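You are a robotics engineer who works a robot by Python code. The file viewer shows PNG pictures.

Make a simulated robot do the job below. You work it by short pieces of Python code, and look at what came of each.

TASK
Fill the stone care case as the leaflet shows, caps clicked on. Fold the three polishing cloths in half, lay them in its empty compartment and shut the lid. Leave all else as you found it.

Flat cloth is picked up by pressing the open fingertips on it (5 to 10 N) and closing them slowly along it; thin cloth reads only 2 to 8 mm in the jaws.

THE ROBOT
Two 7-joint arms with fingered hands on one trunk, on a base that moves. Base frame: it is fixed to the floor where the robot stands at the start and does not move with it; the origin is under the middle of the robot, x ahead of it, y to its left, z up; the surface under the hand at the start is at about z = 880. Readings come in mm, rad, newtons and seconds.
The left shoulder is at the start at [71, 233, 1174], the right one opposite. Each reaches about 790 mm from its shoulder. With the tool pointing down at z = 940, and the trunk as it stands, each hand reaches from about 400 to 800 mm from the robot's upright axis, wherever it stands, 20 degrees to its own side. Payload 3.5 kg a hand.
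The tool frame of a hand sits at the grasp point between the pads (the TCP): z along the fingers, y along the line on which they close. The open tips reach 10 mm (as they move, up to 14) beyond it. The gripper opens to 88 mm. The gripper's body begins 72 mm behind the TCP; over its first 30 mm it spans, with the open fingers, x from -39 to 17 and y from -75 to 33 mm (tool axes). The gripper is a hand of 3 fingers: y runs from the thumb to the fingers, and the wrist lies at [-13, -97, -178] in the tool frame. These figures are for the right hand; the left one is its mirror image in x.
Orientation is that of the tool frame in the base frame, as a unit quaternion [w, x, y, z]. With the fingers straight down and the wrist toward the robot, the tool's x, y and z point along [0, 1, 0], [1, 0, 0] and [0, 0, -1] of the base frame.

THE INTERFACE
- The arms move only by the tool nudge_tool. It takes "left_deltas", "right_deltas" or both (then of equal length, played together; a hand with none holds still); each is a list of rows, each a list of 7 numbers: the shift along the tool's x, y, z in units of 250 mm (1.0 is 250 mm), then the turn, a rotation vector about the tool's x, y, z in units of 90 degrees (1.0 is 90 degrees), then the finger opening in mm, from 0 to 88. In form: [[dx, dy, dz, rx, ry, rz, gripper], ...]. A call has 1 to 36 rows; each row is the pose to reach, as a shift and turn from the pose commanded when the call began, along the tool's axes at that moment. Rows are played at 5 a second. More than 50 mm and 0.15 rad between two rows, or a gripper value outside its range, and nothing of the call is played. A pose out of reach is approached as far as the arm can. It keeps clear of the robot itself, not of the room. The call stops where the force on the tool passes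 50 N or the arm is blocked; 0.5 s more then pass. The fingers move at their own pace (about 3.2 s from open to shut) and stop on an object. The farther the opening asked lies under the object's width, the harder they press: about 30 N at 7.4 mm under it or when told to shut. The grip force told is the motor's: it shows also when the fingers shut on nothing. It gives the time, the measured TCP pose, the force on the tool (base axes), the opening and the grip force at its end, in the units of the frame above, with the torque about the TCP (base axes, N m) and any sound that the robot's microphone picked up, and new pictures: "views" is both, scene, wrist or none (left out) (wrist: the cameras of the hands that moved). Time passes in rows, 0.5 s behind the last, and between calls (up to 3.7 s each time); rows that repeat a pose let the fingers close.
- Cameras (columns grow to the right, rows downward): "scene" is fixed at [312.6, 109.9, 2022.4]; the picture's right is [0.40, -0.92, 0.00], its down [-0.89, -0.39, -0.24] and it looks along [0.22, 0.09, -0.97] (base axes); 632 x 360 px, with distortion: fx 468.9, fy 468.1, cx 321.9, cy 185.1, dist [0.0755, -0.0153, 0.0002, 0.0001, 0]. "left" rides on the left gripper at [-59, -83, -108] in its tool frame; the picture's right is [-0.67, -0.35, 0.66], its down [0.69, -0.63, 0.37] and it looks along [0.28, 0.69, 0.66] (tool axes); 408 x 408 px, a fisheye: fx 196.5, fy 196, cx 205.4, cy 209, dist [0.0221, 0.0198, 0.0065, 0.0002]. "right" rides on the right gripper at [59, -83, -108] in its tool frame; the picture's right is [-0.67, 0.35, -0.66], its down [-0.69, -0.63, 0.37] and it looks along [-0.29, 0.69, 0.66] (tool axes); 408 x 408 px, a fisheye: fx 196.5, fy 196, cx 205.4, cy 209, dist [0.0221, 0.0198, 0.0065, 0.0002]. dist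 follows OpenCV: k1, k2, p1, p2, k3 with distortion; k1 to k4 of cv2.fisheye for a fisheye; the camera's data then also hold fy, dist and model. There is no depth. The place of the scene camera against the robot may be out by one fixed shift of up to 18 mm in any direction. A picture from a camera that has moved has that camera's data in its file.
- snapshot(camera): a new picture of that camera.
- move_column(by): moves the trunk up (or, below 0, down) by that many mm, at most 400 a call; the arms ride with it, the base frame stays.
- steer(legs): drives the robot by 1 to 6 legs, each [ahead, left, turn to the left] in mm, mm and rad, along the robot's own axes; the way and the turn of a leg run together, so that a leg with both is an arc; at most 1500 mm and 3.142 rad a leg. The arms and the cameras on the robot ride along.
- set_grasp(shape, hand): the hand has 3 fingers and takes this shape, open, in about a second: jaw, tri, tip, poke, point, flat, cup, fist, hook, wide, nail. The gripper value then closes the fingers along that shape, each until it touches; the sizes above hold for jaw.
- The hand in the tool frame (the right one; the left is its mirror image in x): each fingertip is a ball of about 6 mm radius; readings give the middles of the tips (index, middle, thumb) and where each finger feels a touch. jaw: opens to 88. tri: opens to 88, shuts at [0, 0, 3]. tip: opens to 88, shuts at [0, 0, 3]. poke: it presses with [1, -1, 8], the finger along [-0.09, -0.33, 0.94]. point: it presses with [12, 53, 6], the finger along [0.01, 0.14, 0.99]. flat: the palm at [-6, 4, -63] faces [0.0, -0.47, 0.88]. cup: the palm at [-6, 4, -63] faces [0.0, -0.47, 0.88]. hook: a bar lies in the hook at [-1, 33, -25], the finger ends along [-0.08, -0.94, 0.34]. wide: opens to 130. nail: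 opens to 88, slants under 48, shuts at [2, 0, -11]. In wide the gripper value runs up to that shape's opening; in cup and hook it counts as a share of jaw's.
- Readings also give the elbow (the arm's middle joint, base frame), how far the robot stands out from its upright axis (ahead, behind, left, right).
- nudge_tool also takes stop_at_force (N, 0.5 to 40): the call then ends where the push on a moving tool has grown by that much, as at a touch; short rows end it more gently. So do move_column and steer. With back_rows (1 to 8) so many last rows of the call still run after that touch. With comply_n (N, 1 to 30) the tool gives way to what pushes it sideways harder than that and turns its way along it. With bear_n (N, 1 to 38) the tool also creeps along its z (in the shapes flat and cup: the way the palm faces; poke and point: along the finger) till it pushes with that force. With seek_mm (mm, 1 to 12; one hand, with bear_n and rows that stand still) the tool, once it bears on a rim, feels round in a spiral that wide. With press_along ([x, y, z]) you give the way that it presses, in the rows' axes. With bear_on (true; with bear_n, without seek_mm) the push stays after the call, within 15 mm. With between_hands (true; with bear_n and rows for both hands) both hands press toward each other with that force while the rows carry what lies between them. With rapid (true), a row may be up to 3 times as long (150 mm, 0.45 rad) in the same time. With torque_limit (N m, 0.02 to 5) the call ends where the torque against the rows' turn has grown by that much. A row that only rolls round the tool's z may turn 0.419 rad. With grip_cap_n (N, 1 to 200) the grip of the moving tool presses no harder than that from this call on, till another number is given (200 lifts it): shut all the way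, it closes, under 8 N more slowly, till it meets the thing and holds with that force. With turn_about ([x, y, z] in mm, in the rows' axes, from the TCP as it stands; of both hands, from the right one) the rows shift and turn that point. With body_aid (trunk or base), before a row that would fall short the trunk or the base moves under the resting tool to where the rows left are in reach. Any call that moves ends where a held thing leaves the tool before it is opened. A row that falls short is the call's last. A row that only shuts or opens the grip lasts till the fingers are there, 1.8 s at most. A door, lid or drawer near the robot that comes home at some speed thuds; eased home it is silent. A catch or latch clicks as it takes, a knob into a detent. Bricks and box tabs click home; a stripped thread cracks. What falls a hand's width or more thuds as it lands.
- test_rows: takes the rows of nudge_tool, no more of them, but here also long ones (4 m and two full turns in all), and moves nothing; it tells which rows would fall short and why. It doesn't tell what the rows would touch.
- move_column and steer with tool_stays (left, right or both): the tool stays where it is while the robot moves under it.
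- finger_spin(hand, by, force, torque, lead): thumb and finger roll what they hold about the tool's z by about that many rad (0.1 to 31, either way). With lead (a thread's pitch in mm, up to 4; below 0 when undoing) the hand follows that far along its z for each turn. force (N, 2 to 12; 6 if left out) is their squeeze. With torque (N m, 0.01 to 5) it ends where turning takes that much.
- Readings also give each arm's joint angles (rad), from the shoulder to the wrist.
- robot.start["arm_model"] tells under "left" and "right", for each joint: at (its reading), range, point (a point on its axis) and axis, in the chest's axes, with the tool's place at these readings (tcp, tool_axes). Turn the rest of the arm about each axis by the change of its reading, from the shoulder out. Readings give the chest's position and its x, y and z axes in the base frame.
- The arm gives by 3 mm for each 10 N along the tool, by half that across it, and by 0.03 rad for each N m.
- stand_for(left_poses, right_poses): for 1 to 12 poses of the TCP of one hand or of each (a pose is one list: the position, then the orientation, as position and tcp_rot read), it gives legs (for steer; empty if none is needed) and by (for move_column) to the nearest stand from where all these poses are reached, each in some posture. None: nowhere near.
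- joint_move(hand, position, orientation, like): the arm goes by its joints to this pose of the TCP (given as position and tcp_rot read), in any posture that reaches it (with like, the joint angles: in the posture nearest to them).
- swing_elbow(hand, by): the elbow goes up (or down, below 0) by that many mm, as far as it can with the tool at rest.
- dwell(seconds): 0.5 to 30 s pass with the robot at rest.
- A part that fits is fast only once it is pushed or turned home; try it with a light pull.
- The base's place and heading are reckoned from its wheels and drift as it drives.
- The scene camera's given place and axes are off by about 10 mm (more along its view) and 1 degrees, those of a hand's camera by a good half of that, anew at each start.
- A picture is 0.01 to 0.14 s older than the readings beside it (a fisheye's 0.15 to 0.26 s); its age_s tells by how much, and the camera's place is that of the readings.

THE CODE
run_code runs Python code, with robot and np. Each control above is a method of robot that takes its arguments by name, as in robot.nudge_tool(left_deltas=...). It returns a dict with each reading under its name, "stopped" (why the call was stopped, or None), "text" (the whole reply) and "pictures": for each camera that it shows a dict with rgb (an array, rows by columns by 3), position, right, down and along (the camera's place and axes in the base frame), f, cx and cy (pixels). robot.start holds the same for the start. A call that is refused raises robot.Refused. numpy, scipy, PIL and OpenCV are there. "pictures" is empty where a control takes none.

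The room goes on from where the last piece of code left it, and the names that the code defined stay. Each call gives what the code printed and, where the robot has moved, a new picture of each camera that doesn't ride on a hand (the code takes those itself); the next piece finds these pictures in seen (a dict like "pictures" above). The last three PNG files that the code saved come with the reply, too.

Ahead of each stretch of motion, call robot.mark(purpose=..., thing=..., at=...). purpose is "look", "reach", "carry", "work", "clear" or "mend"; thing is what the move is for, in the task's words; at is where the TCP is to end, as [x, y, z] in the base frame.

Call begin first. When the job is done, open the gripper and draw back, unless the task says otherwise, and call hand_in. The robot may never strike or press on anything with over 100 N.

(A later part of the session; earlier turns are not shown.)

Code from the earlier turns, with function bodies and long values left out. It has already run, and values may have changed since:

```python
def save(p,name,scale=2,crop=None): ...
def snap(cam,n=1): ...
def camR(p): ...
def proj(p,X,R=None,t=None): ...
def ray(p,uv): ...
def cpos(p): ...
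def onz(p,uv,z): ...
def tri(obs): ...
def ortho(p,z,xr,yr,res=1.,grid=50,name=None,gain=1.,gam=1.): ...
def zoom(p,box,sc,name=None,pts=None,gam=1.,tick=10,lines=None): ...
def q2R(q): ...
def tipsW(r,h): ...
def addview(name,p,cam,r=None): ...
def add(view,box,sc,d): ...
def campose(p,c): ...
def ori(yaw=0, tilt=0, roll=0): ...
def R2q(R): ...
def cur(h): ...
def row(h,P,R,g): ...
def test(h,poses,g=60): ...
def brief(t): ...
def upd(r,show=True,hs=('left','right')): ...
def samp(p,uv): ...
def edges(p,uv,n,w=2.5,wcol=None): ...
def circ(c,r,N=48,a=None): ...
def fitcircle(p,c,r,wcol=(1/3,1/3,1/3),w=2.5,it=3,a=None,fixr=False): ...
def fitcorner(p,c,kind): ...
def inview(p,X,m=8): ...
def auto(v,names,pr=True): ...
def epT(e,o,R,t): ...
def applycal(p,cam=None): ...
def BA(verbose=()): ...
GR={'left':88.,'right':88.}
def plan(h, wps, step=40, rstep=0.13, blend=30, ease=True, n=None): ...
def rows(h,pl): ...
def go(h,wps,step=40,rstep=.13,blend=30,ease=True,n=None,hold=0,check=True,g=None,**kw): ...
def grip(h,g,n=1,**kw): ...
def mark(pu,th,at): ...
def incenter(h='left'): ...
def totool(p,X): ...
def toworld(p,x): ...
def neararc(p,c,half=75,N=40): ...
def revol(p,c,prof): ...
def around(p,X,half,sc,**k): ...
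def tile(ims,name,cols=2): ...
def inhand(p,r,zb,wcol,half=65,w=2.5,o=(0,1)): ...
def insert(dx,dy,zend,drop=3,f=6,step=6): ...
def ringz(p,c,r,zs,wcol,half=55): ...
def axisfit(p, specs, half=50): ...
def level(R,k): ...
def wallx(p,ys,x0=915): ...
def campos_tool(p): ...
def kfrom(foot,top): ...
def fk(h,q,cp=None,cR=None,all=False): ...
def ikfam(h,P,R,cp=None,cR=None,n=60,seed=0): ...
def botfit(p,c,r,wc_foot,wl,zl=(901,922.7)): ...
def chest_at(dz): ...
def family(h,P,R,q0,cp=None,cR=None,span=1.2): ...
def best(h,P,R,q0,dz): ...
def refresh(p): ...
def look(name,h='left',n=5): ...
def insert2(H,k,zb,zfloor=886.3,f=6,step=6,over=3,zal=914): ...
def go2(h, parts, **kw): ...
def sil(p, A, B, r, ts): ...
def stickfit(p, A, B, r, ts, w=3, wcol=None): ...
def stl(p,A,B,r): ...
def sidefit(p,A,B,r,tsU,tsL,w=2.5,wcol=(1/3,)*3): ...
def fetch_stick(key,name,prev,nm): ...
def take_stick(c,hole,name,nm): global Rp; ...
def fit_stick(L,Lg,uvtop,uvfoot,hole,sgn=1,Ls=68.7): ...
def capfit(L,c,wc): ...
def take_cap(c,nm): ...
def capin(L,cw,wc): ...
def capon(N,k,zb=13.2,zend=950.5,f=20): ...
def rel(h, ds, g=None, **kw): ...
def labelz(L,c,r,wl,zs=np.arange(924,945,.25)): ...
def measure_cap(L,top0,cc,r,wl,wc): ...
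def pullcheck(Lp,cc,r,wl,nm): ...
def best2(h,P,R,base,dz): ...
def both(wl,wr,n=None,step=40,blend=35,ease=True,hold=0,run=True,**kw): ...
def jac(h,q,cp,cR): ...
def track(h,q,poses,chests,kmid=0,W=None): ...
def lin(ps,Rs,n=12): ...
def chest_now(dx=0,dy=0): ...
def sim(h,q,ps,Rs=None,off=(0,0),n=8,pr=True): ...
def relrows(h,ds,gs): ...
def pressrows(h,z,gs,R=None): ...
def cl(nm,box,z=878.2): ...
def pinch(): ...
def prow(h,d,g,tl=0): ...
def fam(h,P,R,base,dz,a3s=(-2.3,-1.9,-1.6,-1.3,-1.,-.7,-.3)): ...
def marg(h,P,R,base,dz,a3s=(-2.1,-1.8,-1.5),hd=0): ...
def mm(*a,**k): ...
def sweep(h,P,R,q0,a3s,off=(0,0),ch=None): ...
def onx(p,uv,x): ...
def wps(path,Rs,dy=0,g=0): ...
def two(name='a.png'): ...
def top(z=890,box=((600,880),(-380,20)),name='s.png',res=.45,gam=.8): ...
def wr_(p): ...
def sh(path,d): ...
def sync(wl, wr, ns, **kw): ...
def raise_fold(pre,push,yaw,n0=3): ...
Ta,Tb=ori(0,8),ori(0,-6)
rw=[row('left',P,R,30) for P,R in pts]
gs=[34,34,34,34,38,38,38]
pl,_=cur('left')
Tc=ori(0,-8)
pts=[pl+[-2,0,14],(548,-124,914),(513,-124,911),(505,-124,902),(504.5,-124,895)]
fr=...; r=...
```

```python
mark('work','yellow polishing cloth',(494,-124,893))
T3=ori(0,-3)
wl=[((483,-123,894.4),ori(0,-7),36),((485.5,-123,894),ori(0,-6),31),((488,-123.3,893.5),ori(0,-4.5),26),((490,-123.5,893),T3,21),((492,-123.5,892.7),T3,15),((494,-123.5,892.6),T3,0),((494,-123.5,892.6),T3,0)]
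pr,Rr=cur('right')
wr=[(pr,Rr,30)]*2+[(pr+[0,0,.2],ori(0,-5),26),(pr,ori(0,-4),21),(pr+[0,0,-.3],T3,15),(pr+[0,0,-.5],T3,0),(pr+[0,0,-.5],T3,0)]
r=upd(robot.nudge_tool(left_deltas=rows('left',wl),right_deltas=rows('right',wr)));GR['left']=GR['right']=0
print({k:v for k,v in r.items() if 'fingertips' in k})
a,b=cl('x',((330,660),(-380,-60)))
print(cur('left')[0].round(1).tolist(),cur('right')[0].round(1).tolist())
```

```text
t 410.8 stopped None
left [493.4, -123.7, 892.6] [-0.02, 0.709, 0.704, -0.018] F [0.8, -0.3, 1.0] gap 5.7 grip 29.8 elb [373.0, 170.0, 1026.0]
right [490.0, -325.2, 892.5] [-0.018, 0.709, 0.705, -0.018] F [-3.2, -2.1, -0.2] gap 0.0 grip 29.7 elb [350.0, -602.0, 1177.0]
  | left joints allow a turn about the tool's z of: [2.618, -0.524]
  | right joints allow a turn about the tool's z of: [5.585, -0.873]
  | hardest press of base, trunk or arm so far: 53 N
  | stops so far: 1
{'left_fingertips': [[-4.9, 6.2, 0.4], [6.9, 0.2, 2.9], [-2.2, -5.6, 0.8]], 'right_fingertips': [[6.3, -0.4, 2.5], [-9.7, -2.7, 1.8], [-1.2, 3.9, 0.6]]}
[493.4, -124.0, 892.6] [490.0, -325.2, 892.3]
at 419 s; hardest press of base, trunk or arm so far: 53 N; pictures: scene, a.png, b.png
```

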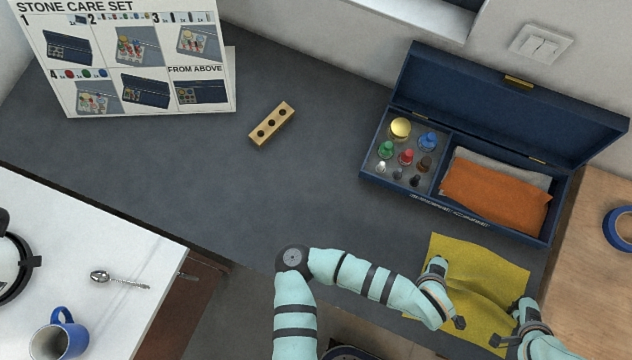

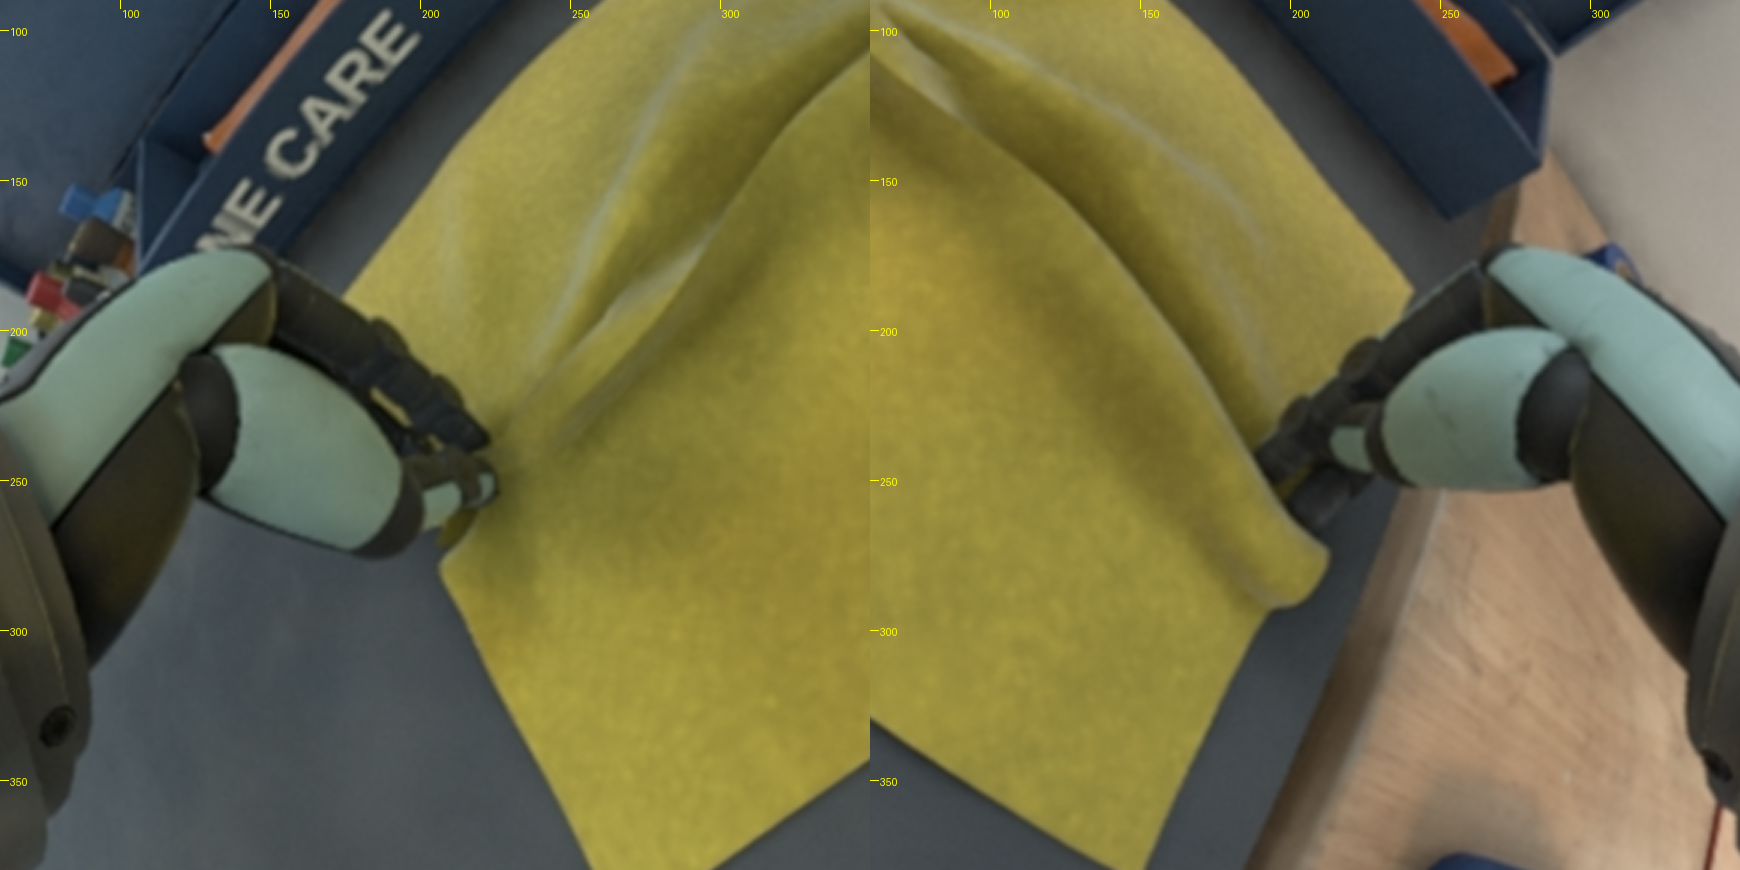

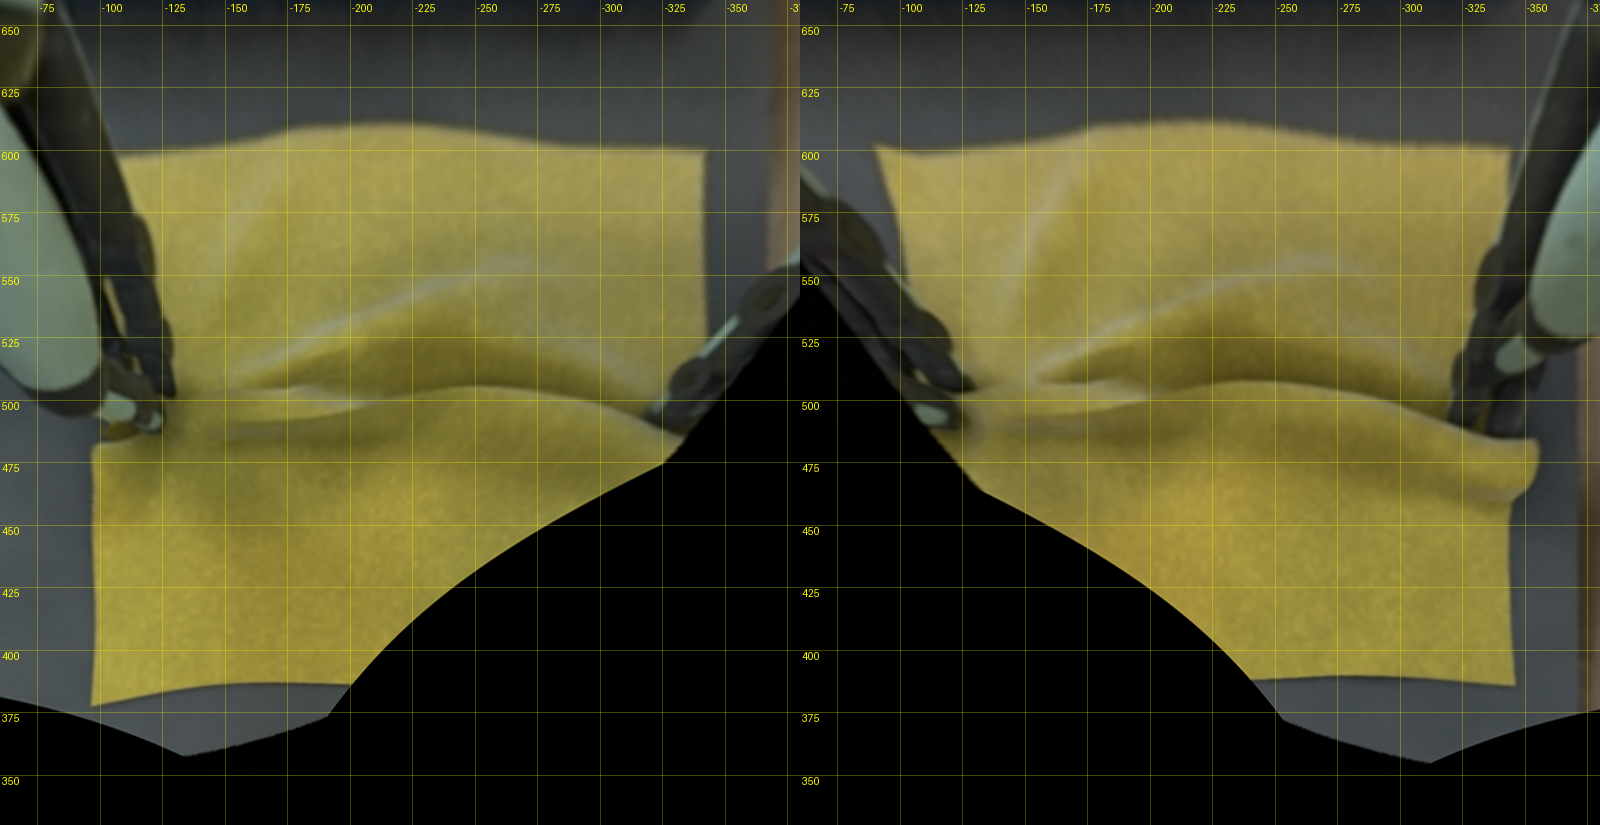

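```python
mark('mend','yellow polishing cloth',(583,-325,894))
pr,_=cur('right')
pts=[(pr+[2,0,16],T3,34),((505,-325,920),Tb,34),((530,-324,918),Tc,34),((547,-323,910),Tc,34),((550,-323,901),Tc,34),((550,-323,894.7),Tc,34)]
rw=rows('right',pts)
t=robot.test_rows(right_deltas=rw)['text'];print(brief(t))
r=upd(robot.nudge_tool(right_deltas=rw),hs=('right',));GR['right']=34
if r['stopped'] is None:
    fr=np.r_[[0]*2,np.linspace(1/5,1,5)]
    r=upd(robot.nudge_tool(right_deltas=relrows('right',[(32*f,0,0) for f in fr],[38]*len(fr)),bear_n=5),hs=('right',));GR['right']=38
a,b=cl('x',((330,660),(-380,-60)))
print(cur('left')[0].round(1).tolist(),cur('right')[0].round(1).tolist())
p=top(879,box=((330,660),(-380,-60)),res=.4,gam=1)
```

```text
every row is in reach
t 421.5 stopped None
right [549.6, -322.4, 895.1] [-0.049, 0.704, 0.707, -0.049] F [-2.2, -1.1, 0.9] gap 14.9 grip 0.1 elb [362.0, -586.0, 1171.0]
  | right joints allow a turn about the tool's z of: [5.76, -0.698]
  | hardest press of base, trunk or arm so far: 53 N
  | stops so far: 1
t 423.9 stopped None
right [579.6, -321.6, 894.2] [-0.048, 0.704, 0.707, -0.048] F [-9.8, -4.3, 7.9] gap 35.5 grip 0.0 elb [370.0, -575.0, 1165.0]
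  | right joints allow a turn about the tool's z of: [2.269, -0.524]
  | hardest press of base, trunk or arm so far: 53 N
  | stops so far: 1
[492.3, -123.6, 893.1] [579.6, -321.5, 894.5]
at 424 s; hardest press of base, trunk or arm so far: 53 N; pictures: scene, a.png, b.png, s.png
```

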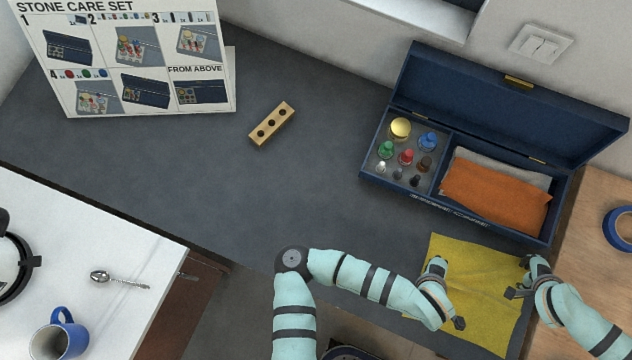

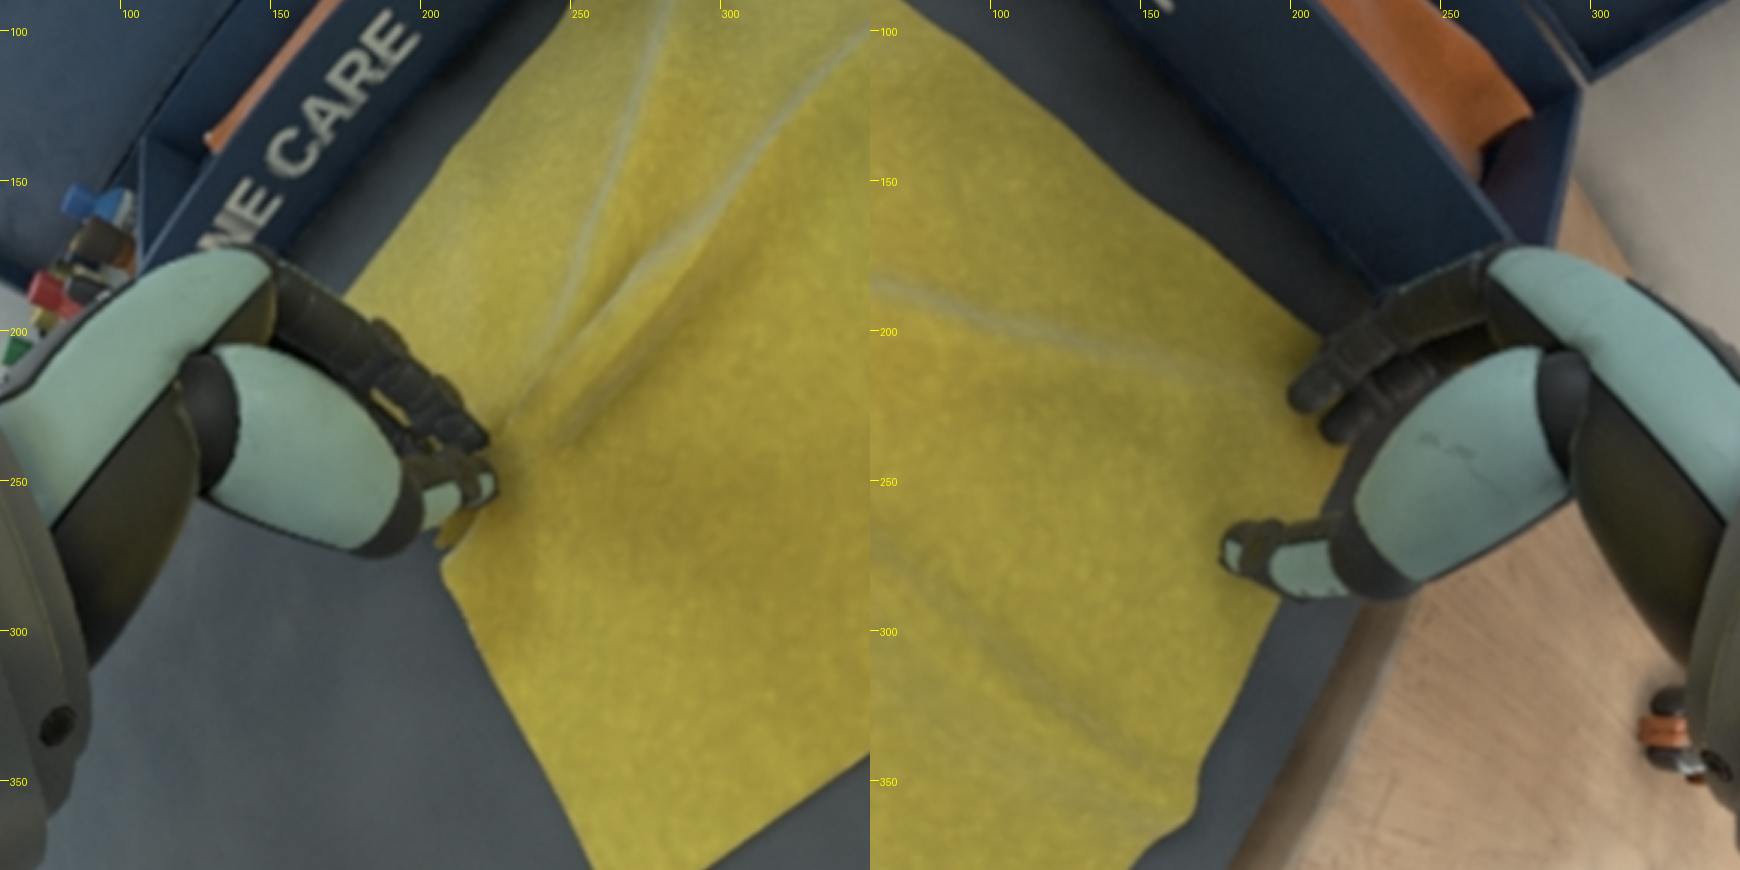

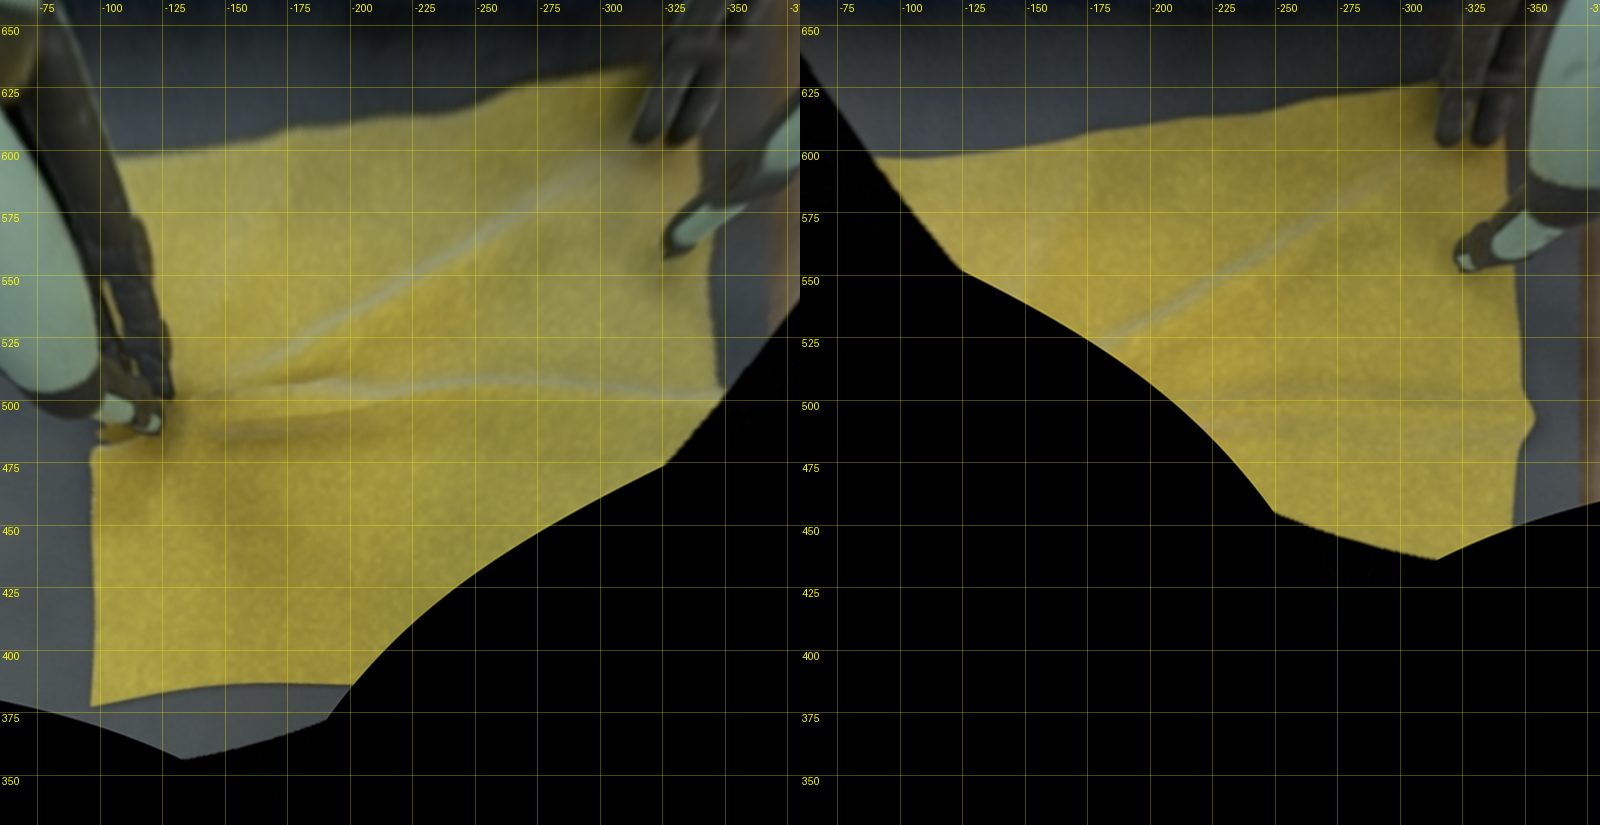

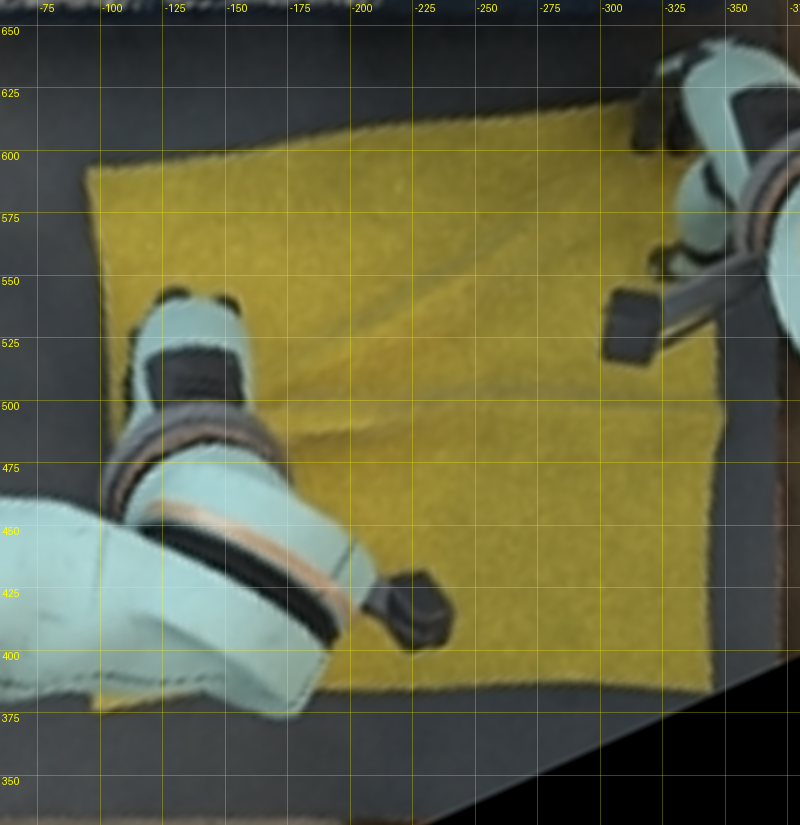

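```python
mark('work','yellow polishing cloth',(497,-324,893))
pr,_=cur('right')
pts=[pr+[-2,0,14],(550,-323,914),(516,-324,912),(508,-324,903),(507.5,-324,895)]
r=upd(robot.nudge_tool(right_deltas=[row('right',P,Tc,41) for P in pts]),hs=('right',));GR['right']=41
if r['stopped'] is None:
    fr=np.r_[[0]*2,np.linspace(1/4,1,4)]
    r=upd(robot.nudge_tool(right_deltas=relrows('right',[(-19*f,0,0) for f in fr],[41]*len(fr)),bear_n=5),hs=('right',))
if r['stopped'] is None:
    pr,_=cur('right');T5=ori(0,5)
    pts=[(pr+[0,0,4],ori(0,-4),44),((497,-324,897.5),ori(0,2),44),((499,-324,895.5),T5,44),((499,-324,893),T5,44)]
    rw=rows('right',pts);t=robot.test_rows(right_deltas=rw)['text'];print(brief(t))
    if t.startswith('every row'): r=upd(robot.nudge_tool(right_deltas=rw),hs=('right',));GR['right']=44
a,b=cl('x',((330,660),(-380,-60)))
print(cur('left')[0].round(1).tolist(),cur('right')[0].round(1).tolist())
```

```text
t 425.8 stopped None
right [509.7, -324.7, 895.0] [-0.047, 0.707, 0.704, -0.048] F [2.1, -1.7, 7.1] gap 42.0 grip 0.0 elb [353.0, -597.0, 1177.0]
  | right joints allow a turn about the tool's z of: [5.76, -0.698]
  | hardest press of base, trunk or arm so far: 53 N
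  | stops so far: 1
t 427.4 stopped None
right [490.9, -325.0, 895.3] [-0.048, 0.707, 0.704, -0.05] F [1.1, -2.8, 0.2] gap 40.3 grip 0.1 elb [350.0, -601.0, 1180.0]
  | right joints allow a turn about the tool's z of: [5.76, -0.873]
  | hardest press of base, trunk or arm so far: 53 N
  | stops so far: 1
every row is in reach
t 428.4 stopped None
right [498.6, -323.6, 893.5] [0.028, 0.706, 0.707, 0.028] F [0.0, -2.2, 1.9] gap 43.7 grip 0.0 elb [352.0, -600.0, 1175.0]
  | right joints allow a turn about the tool's z of: [5.585, -1.047]
  | hardest press of base, trunk or arm so far: 53 N
  | stops so far: 1
[493.0, -123.9, 892.8] [498.5, -323.6, 893.5]
at 428 s; hardest press of base, trunk or arm so far: 53 N; pictures: scene, a.png, b.png
```

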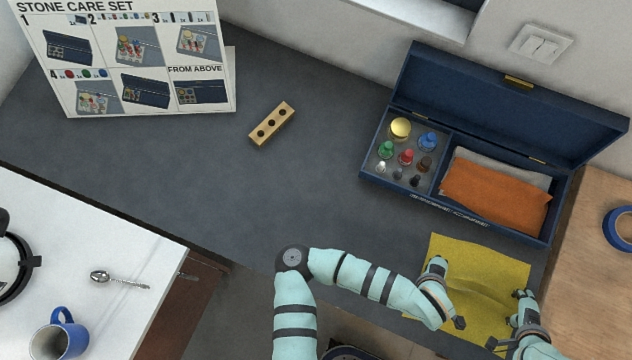

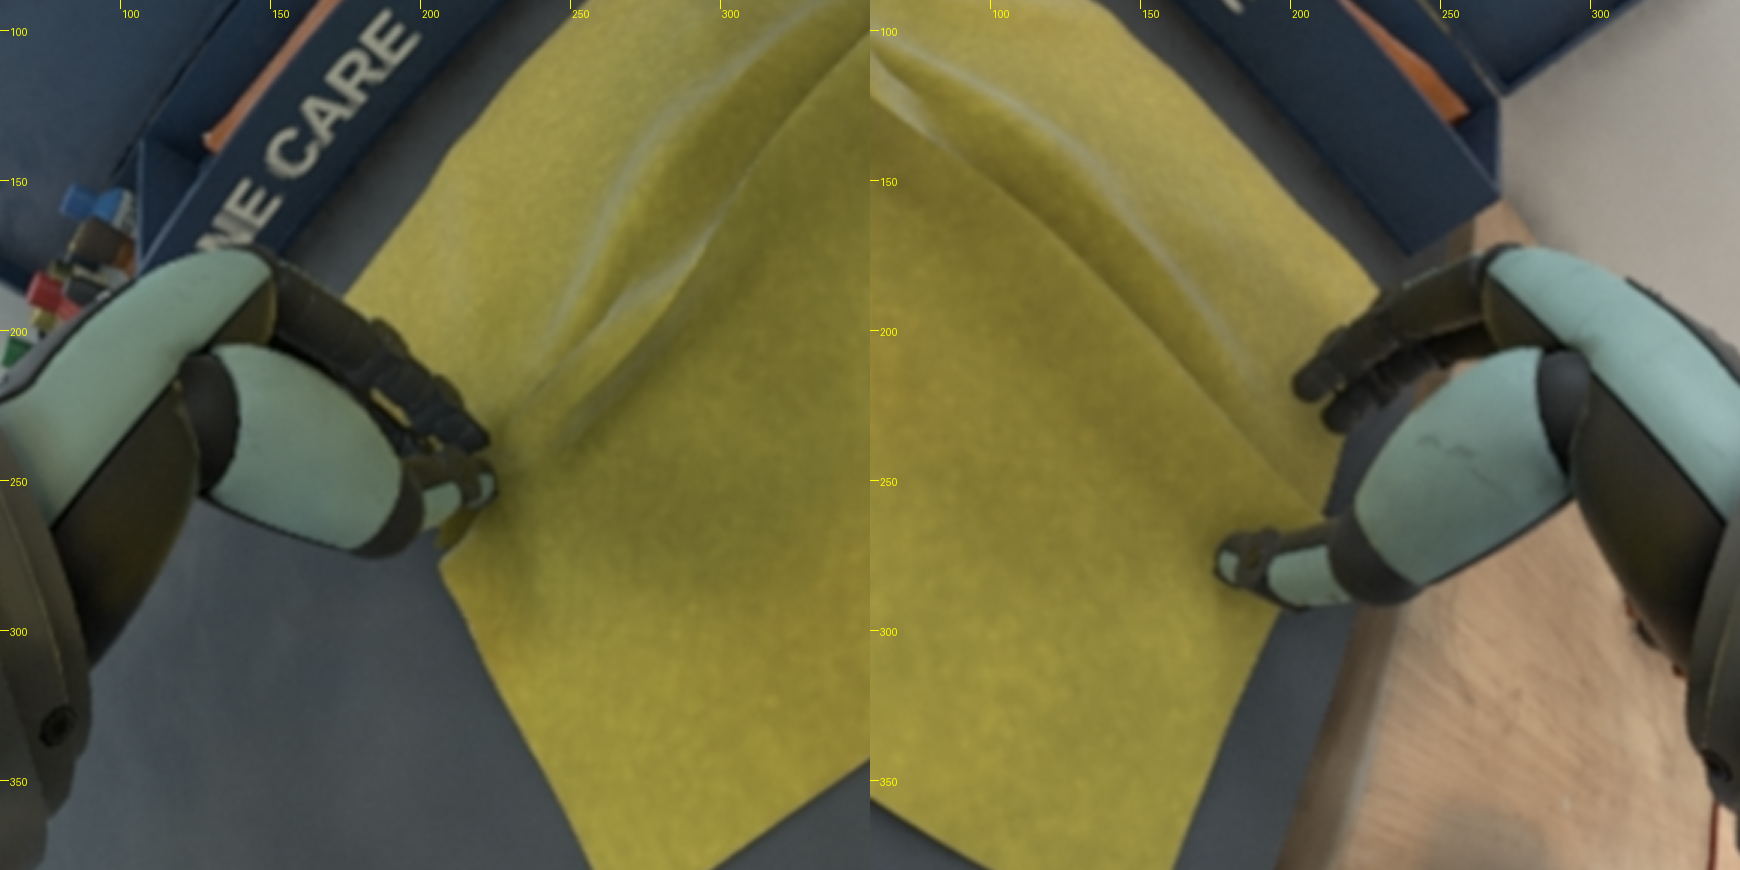

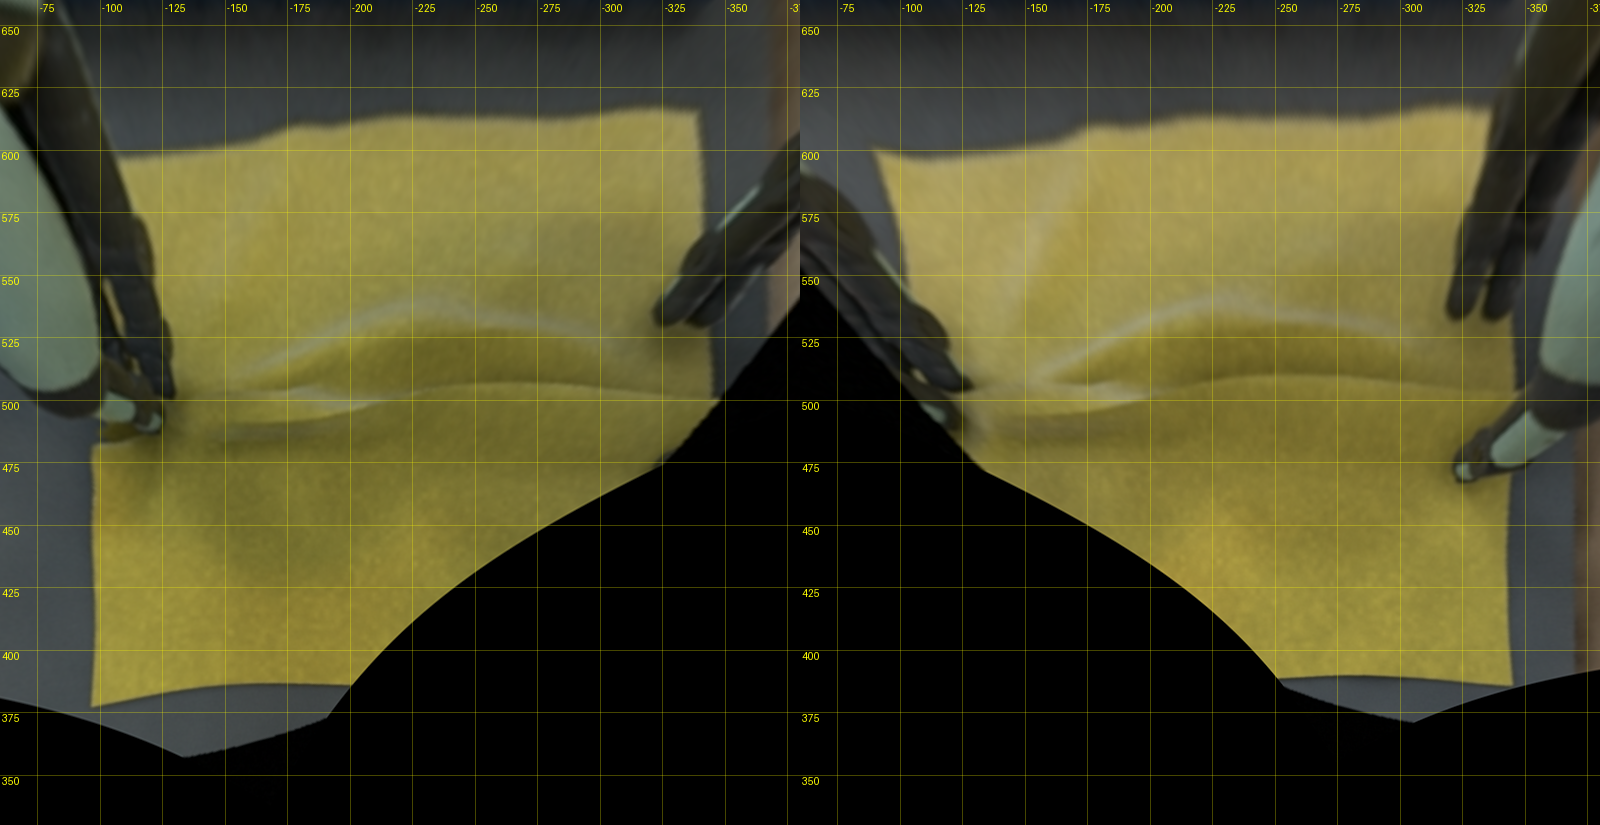

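```python
sq=[44,44,39,35,31,27,23,19,17]
fr=np.r_[0,0,np.linspace(1/7,1,7)]
r=upd(robot.nudge_tool(right_deltas=relrows('right',[(4*f,0,-.7*f) for f in fr],sq),bear_n=6),hs=('right',));GR['right']=17
print({k:v for k,v in r.items() if 'fingertips' in k})
a,b=cl('x',((330,660),(-380,-60)))
print(cur('left')[0].round(1).tolist(),cur('right')[0].round(1).tolist())
```

```text
t 431.7 stopped None
right [502.8, -323.4, 890.5] [0.028, 0.706, 0.707, 0.031] F [-1.8, -2.2, 2.0] gap 17.6 grip 0.0 elb [353.0, -600.0, 1173.0]
  | right joints allow a turn about the tool's z of: [5.585, -1.047]
  | hardest press of base, trunk or arm so far: 53 N
  | stops so far: 1
{'left_fingertips': [[-4.9, 4.5, 2.8], [9.1, -2.9, 2.7], [-1.0, -5.6, 0.8]], 'right_fingertips': [[5.0, 10.6, 1.9], [-8.8, 14.4, 2.1], [-0.4, -8.2, 0.4]]}
[493.2, -123.8, 892.6] [504.1, -323.8, 892.7]
at 433 s; hardest press of base, trunk or arm so far: 53 N; pictures: scene, a.png, b.png
```

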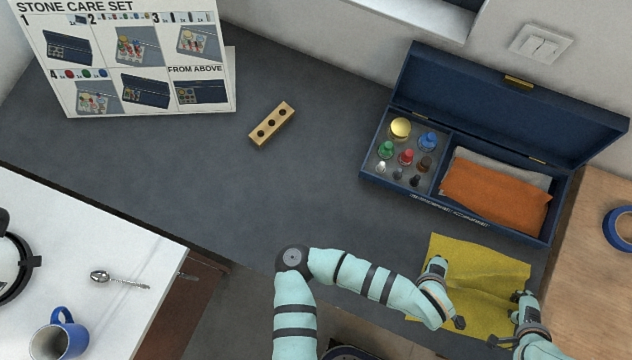

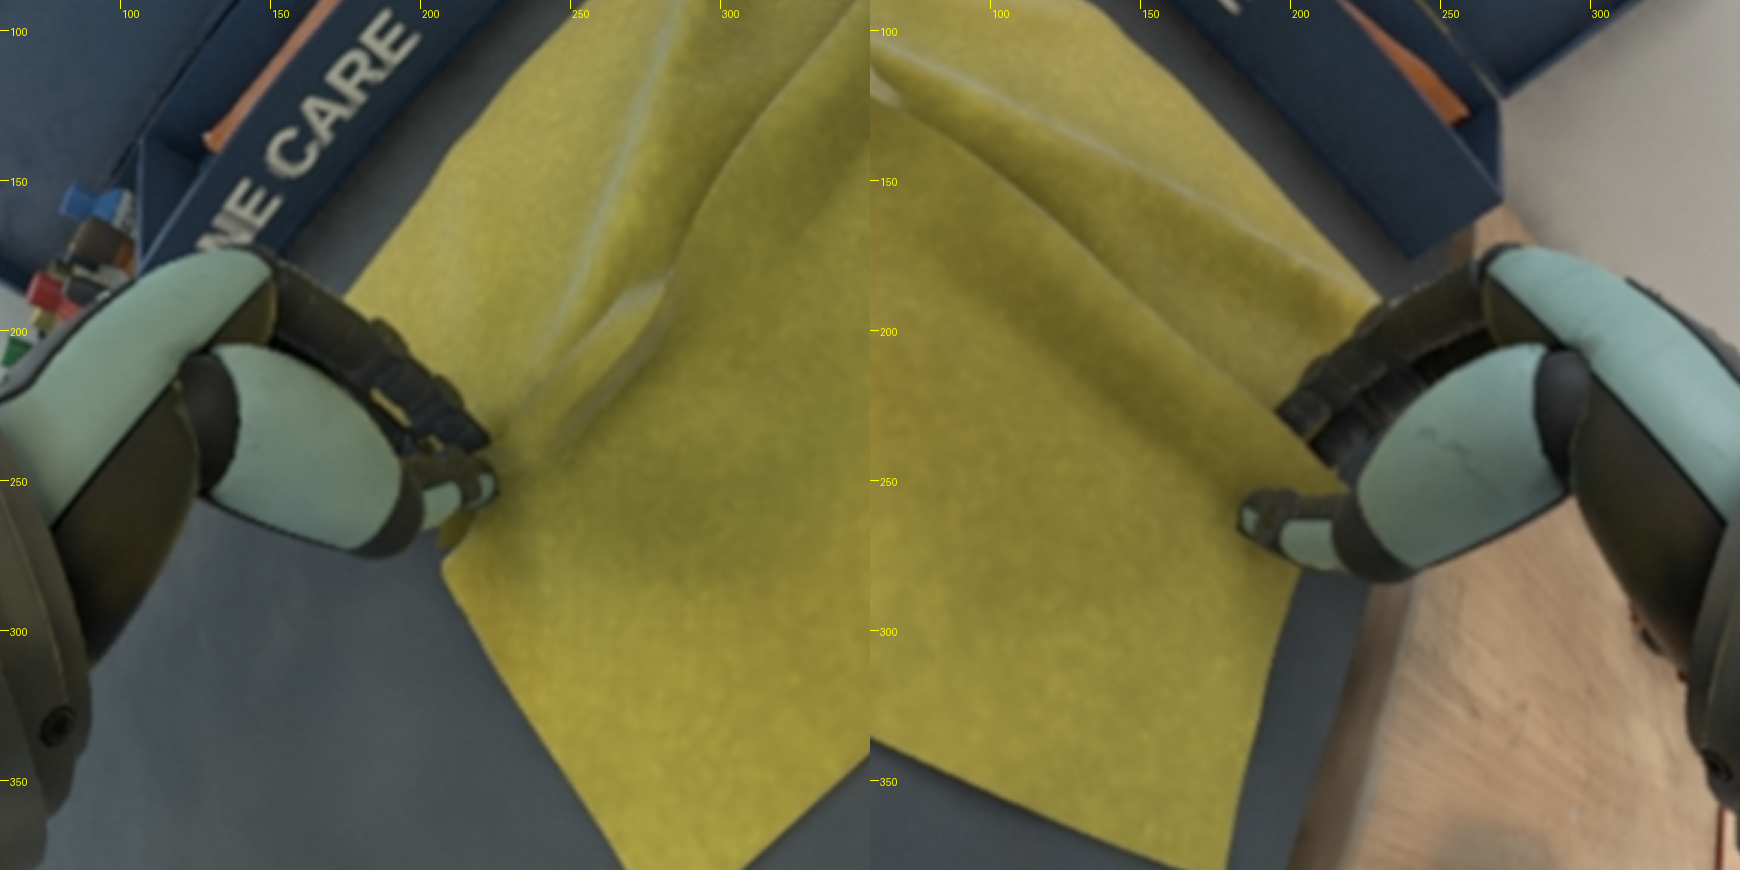

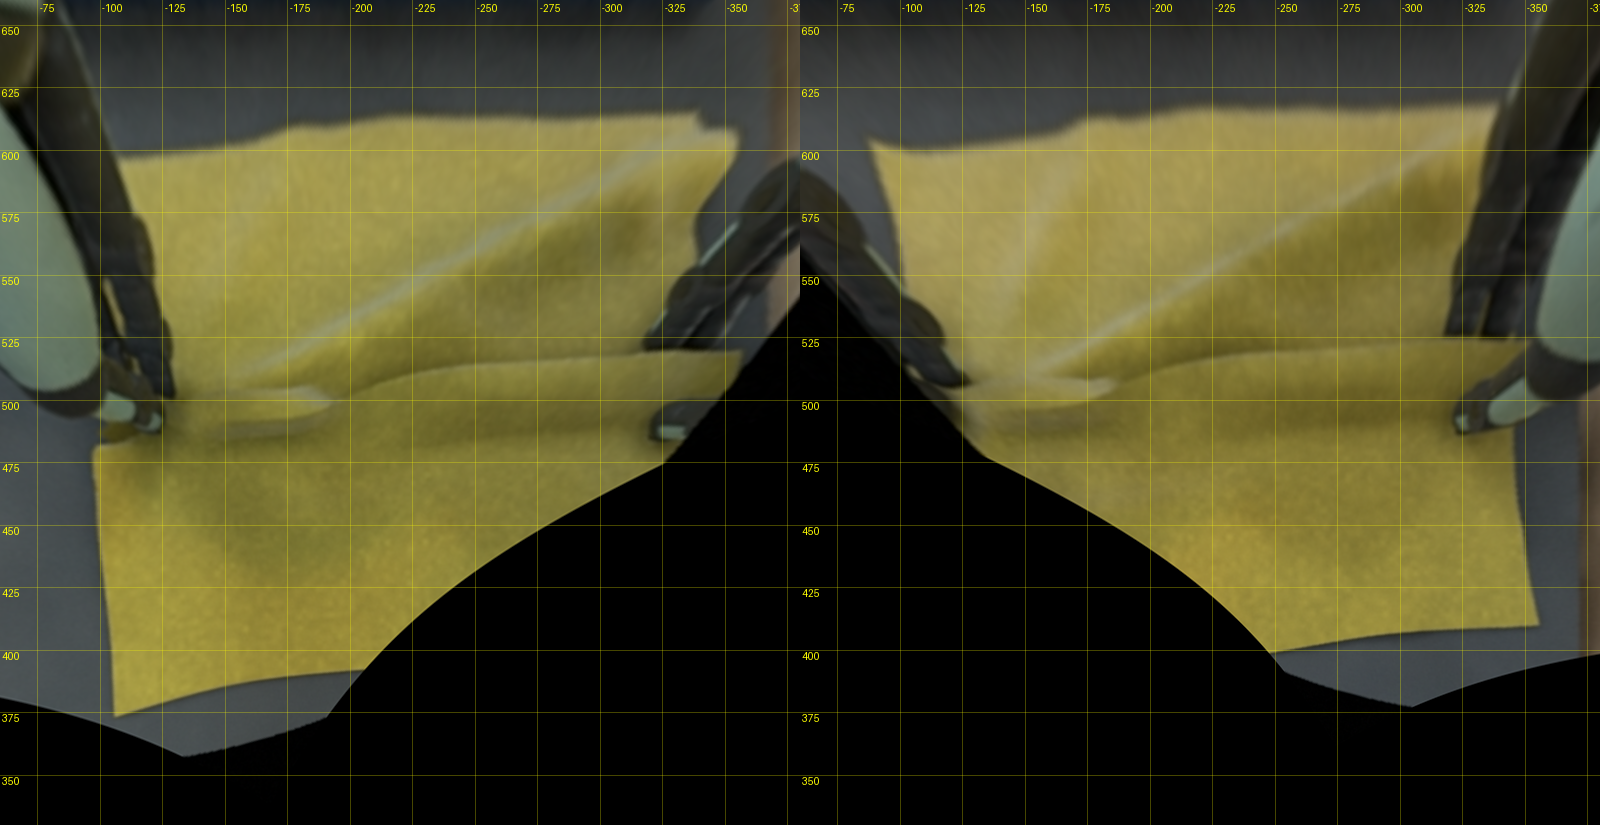

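```python
r=upd(robot.nudge_tool(right_deltas=[[0,0,0,0,0,0,g] for g in [13,13,0,0,0]],bear_n=5));GR['right']=0
print({k:v for k,v in r.items() if 'fingertips' in k})
a,b=cl('x',((330,660),(-380,-60)))
print(cur('left')[0].round(1).tolist(),cur('right')[0].round(1).tolist())
```

```text
t 435.5 stopped None
left [493.1, -123.6, 892.9] [-0.02, 0.709, 0.704, -0.018] F [-1.5, -1.1, 0.7] gap 0.0 grip 30.1 elb [372.9, 170.0, 1026.0]
right [502.7, -323.2, 890.5] [0.029, 0.705, 0.708, 0.031] F [-3.1, -2.2, 5.5] gap 2.9 grip 29.4 elb [353.0, -600.0, 1172.0]
  | left_mean force: [-1.31, -0.84, 0.84]
  | right_mean force: [-2.28, -2.28, 4.3]
  | right joints allow a turn about the tool's z of: [5.585, -1.047]
  | hardest press of base, trunk or arm so far: 53 N
  | stops so far: 1
{'left_fingertips': [[-4.9, 4.5, 2.8], [9.1, -2.9, 2.7], [-1.0, -5.6, 0.8]], 'right_fingertips': [[5.1, 5.8, 3.2], [-11.1, 3.5, -0.7], [1.2, -3.3, 0.5]]}
[493.0, -123.7, 892.7] [502.7, -322.8, 891.2]
at 437 s; hardest press of base, trunk or arm so far: 53 N; pictures: scene, a.png, b.png
```

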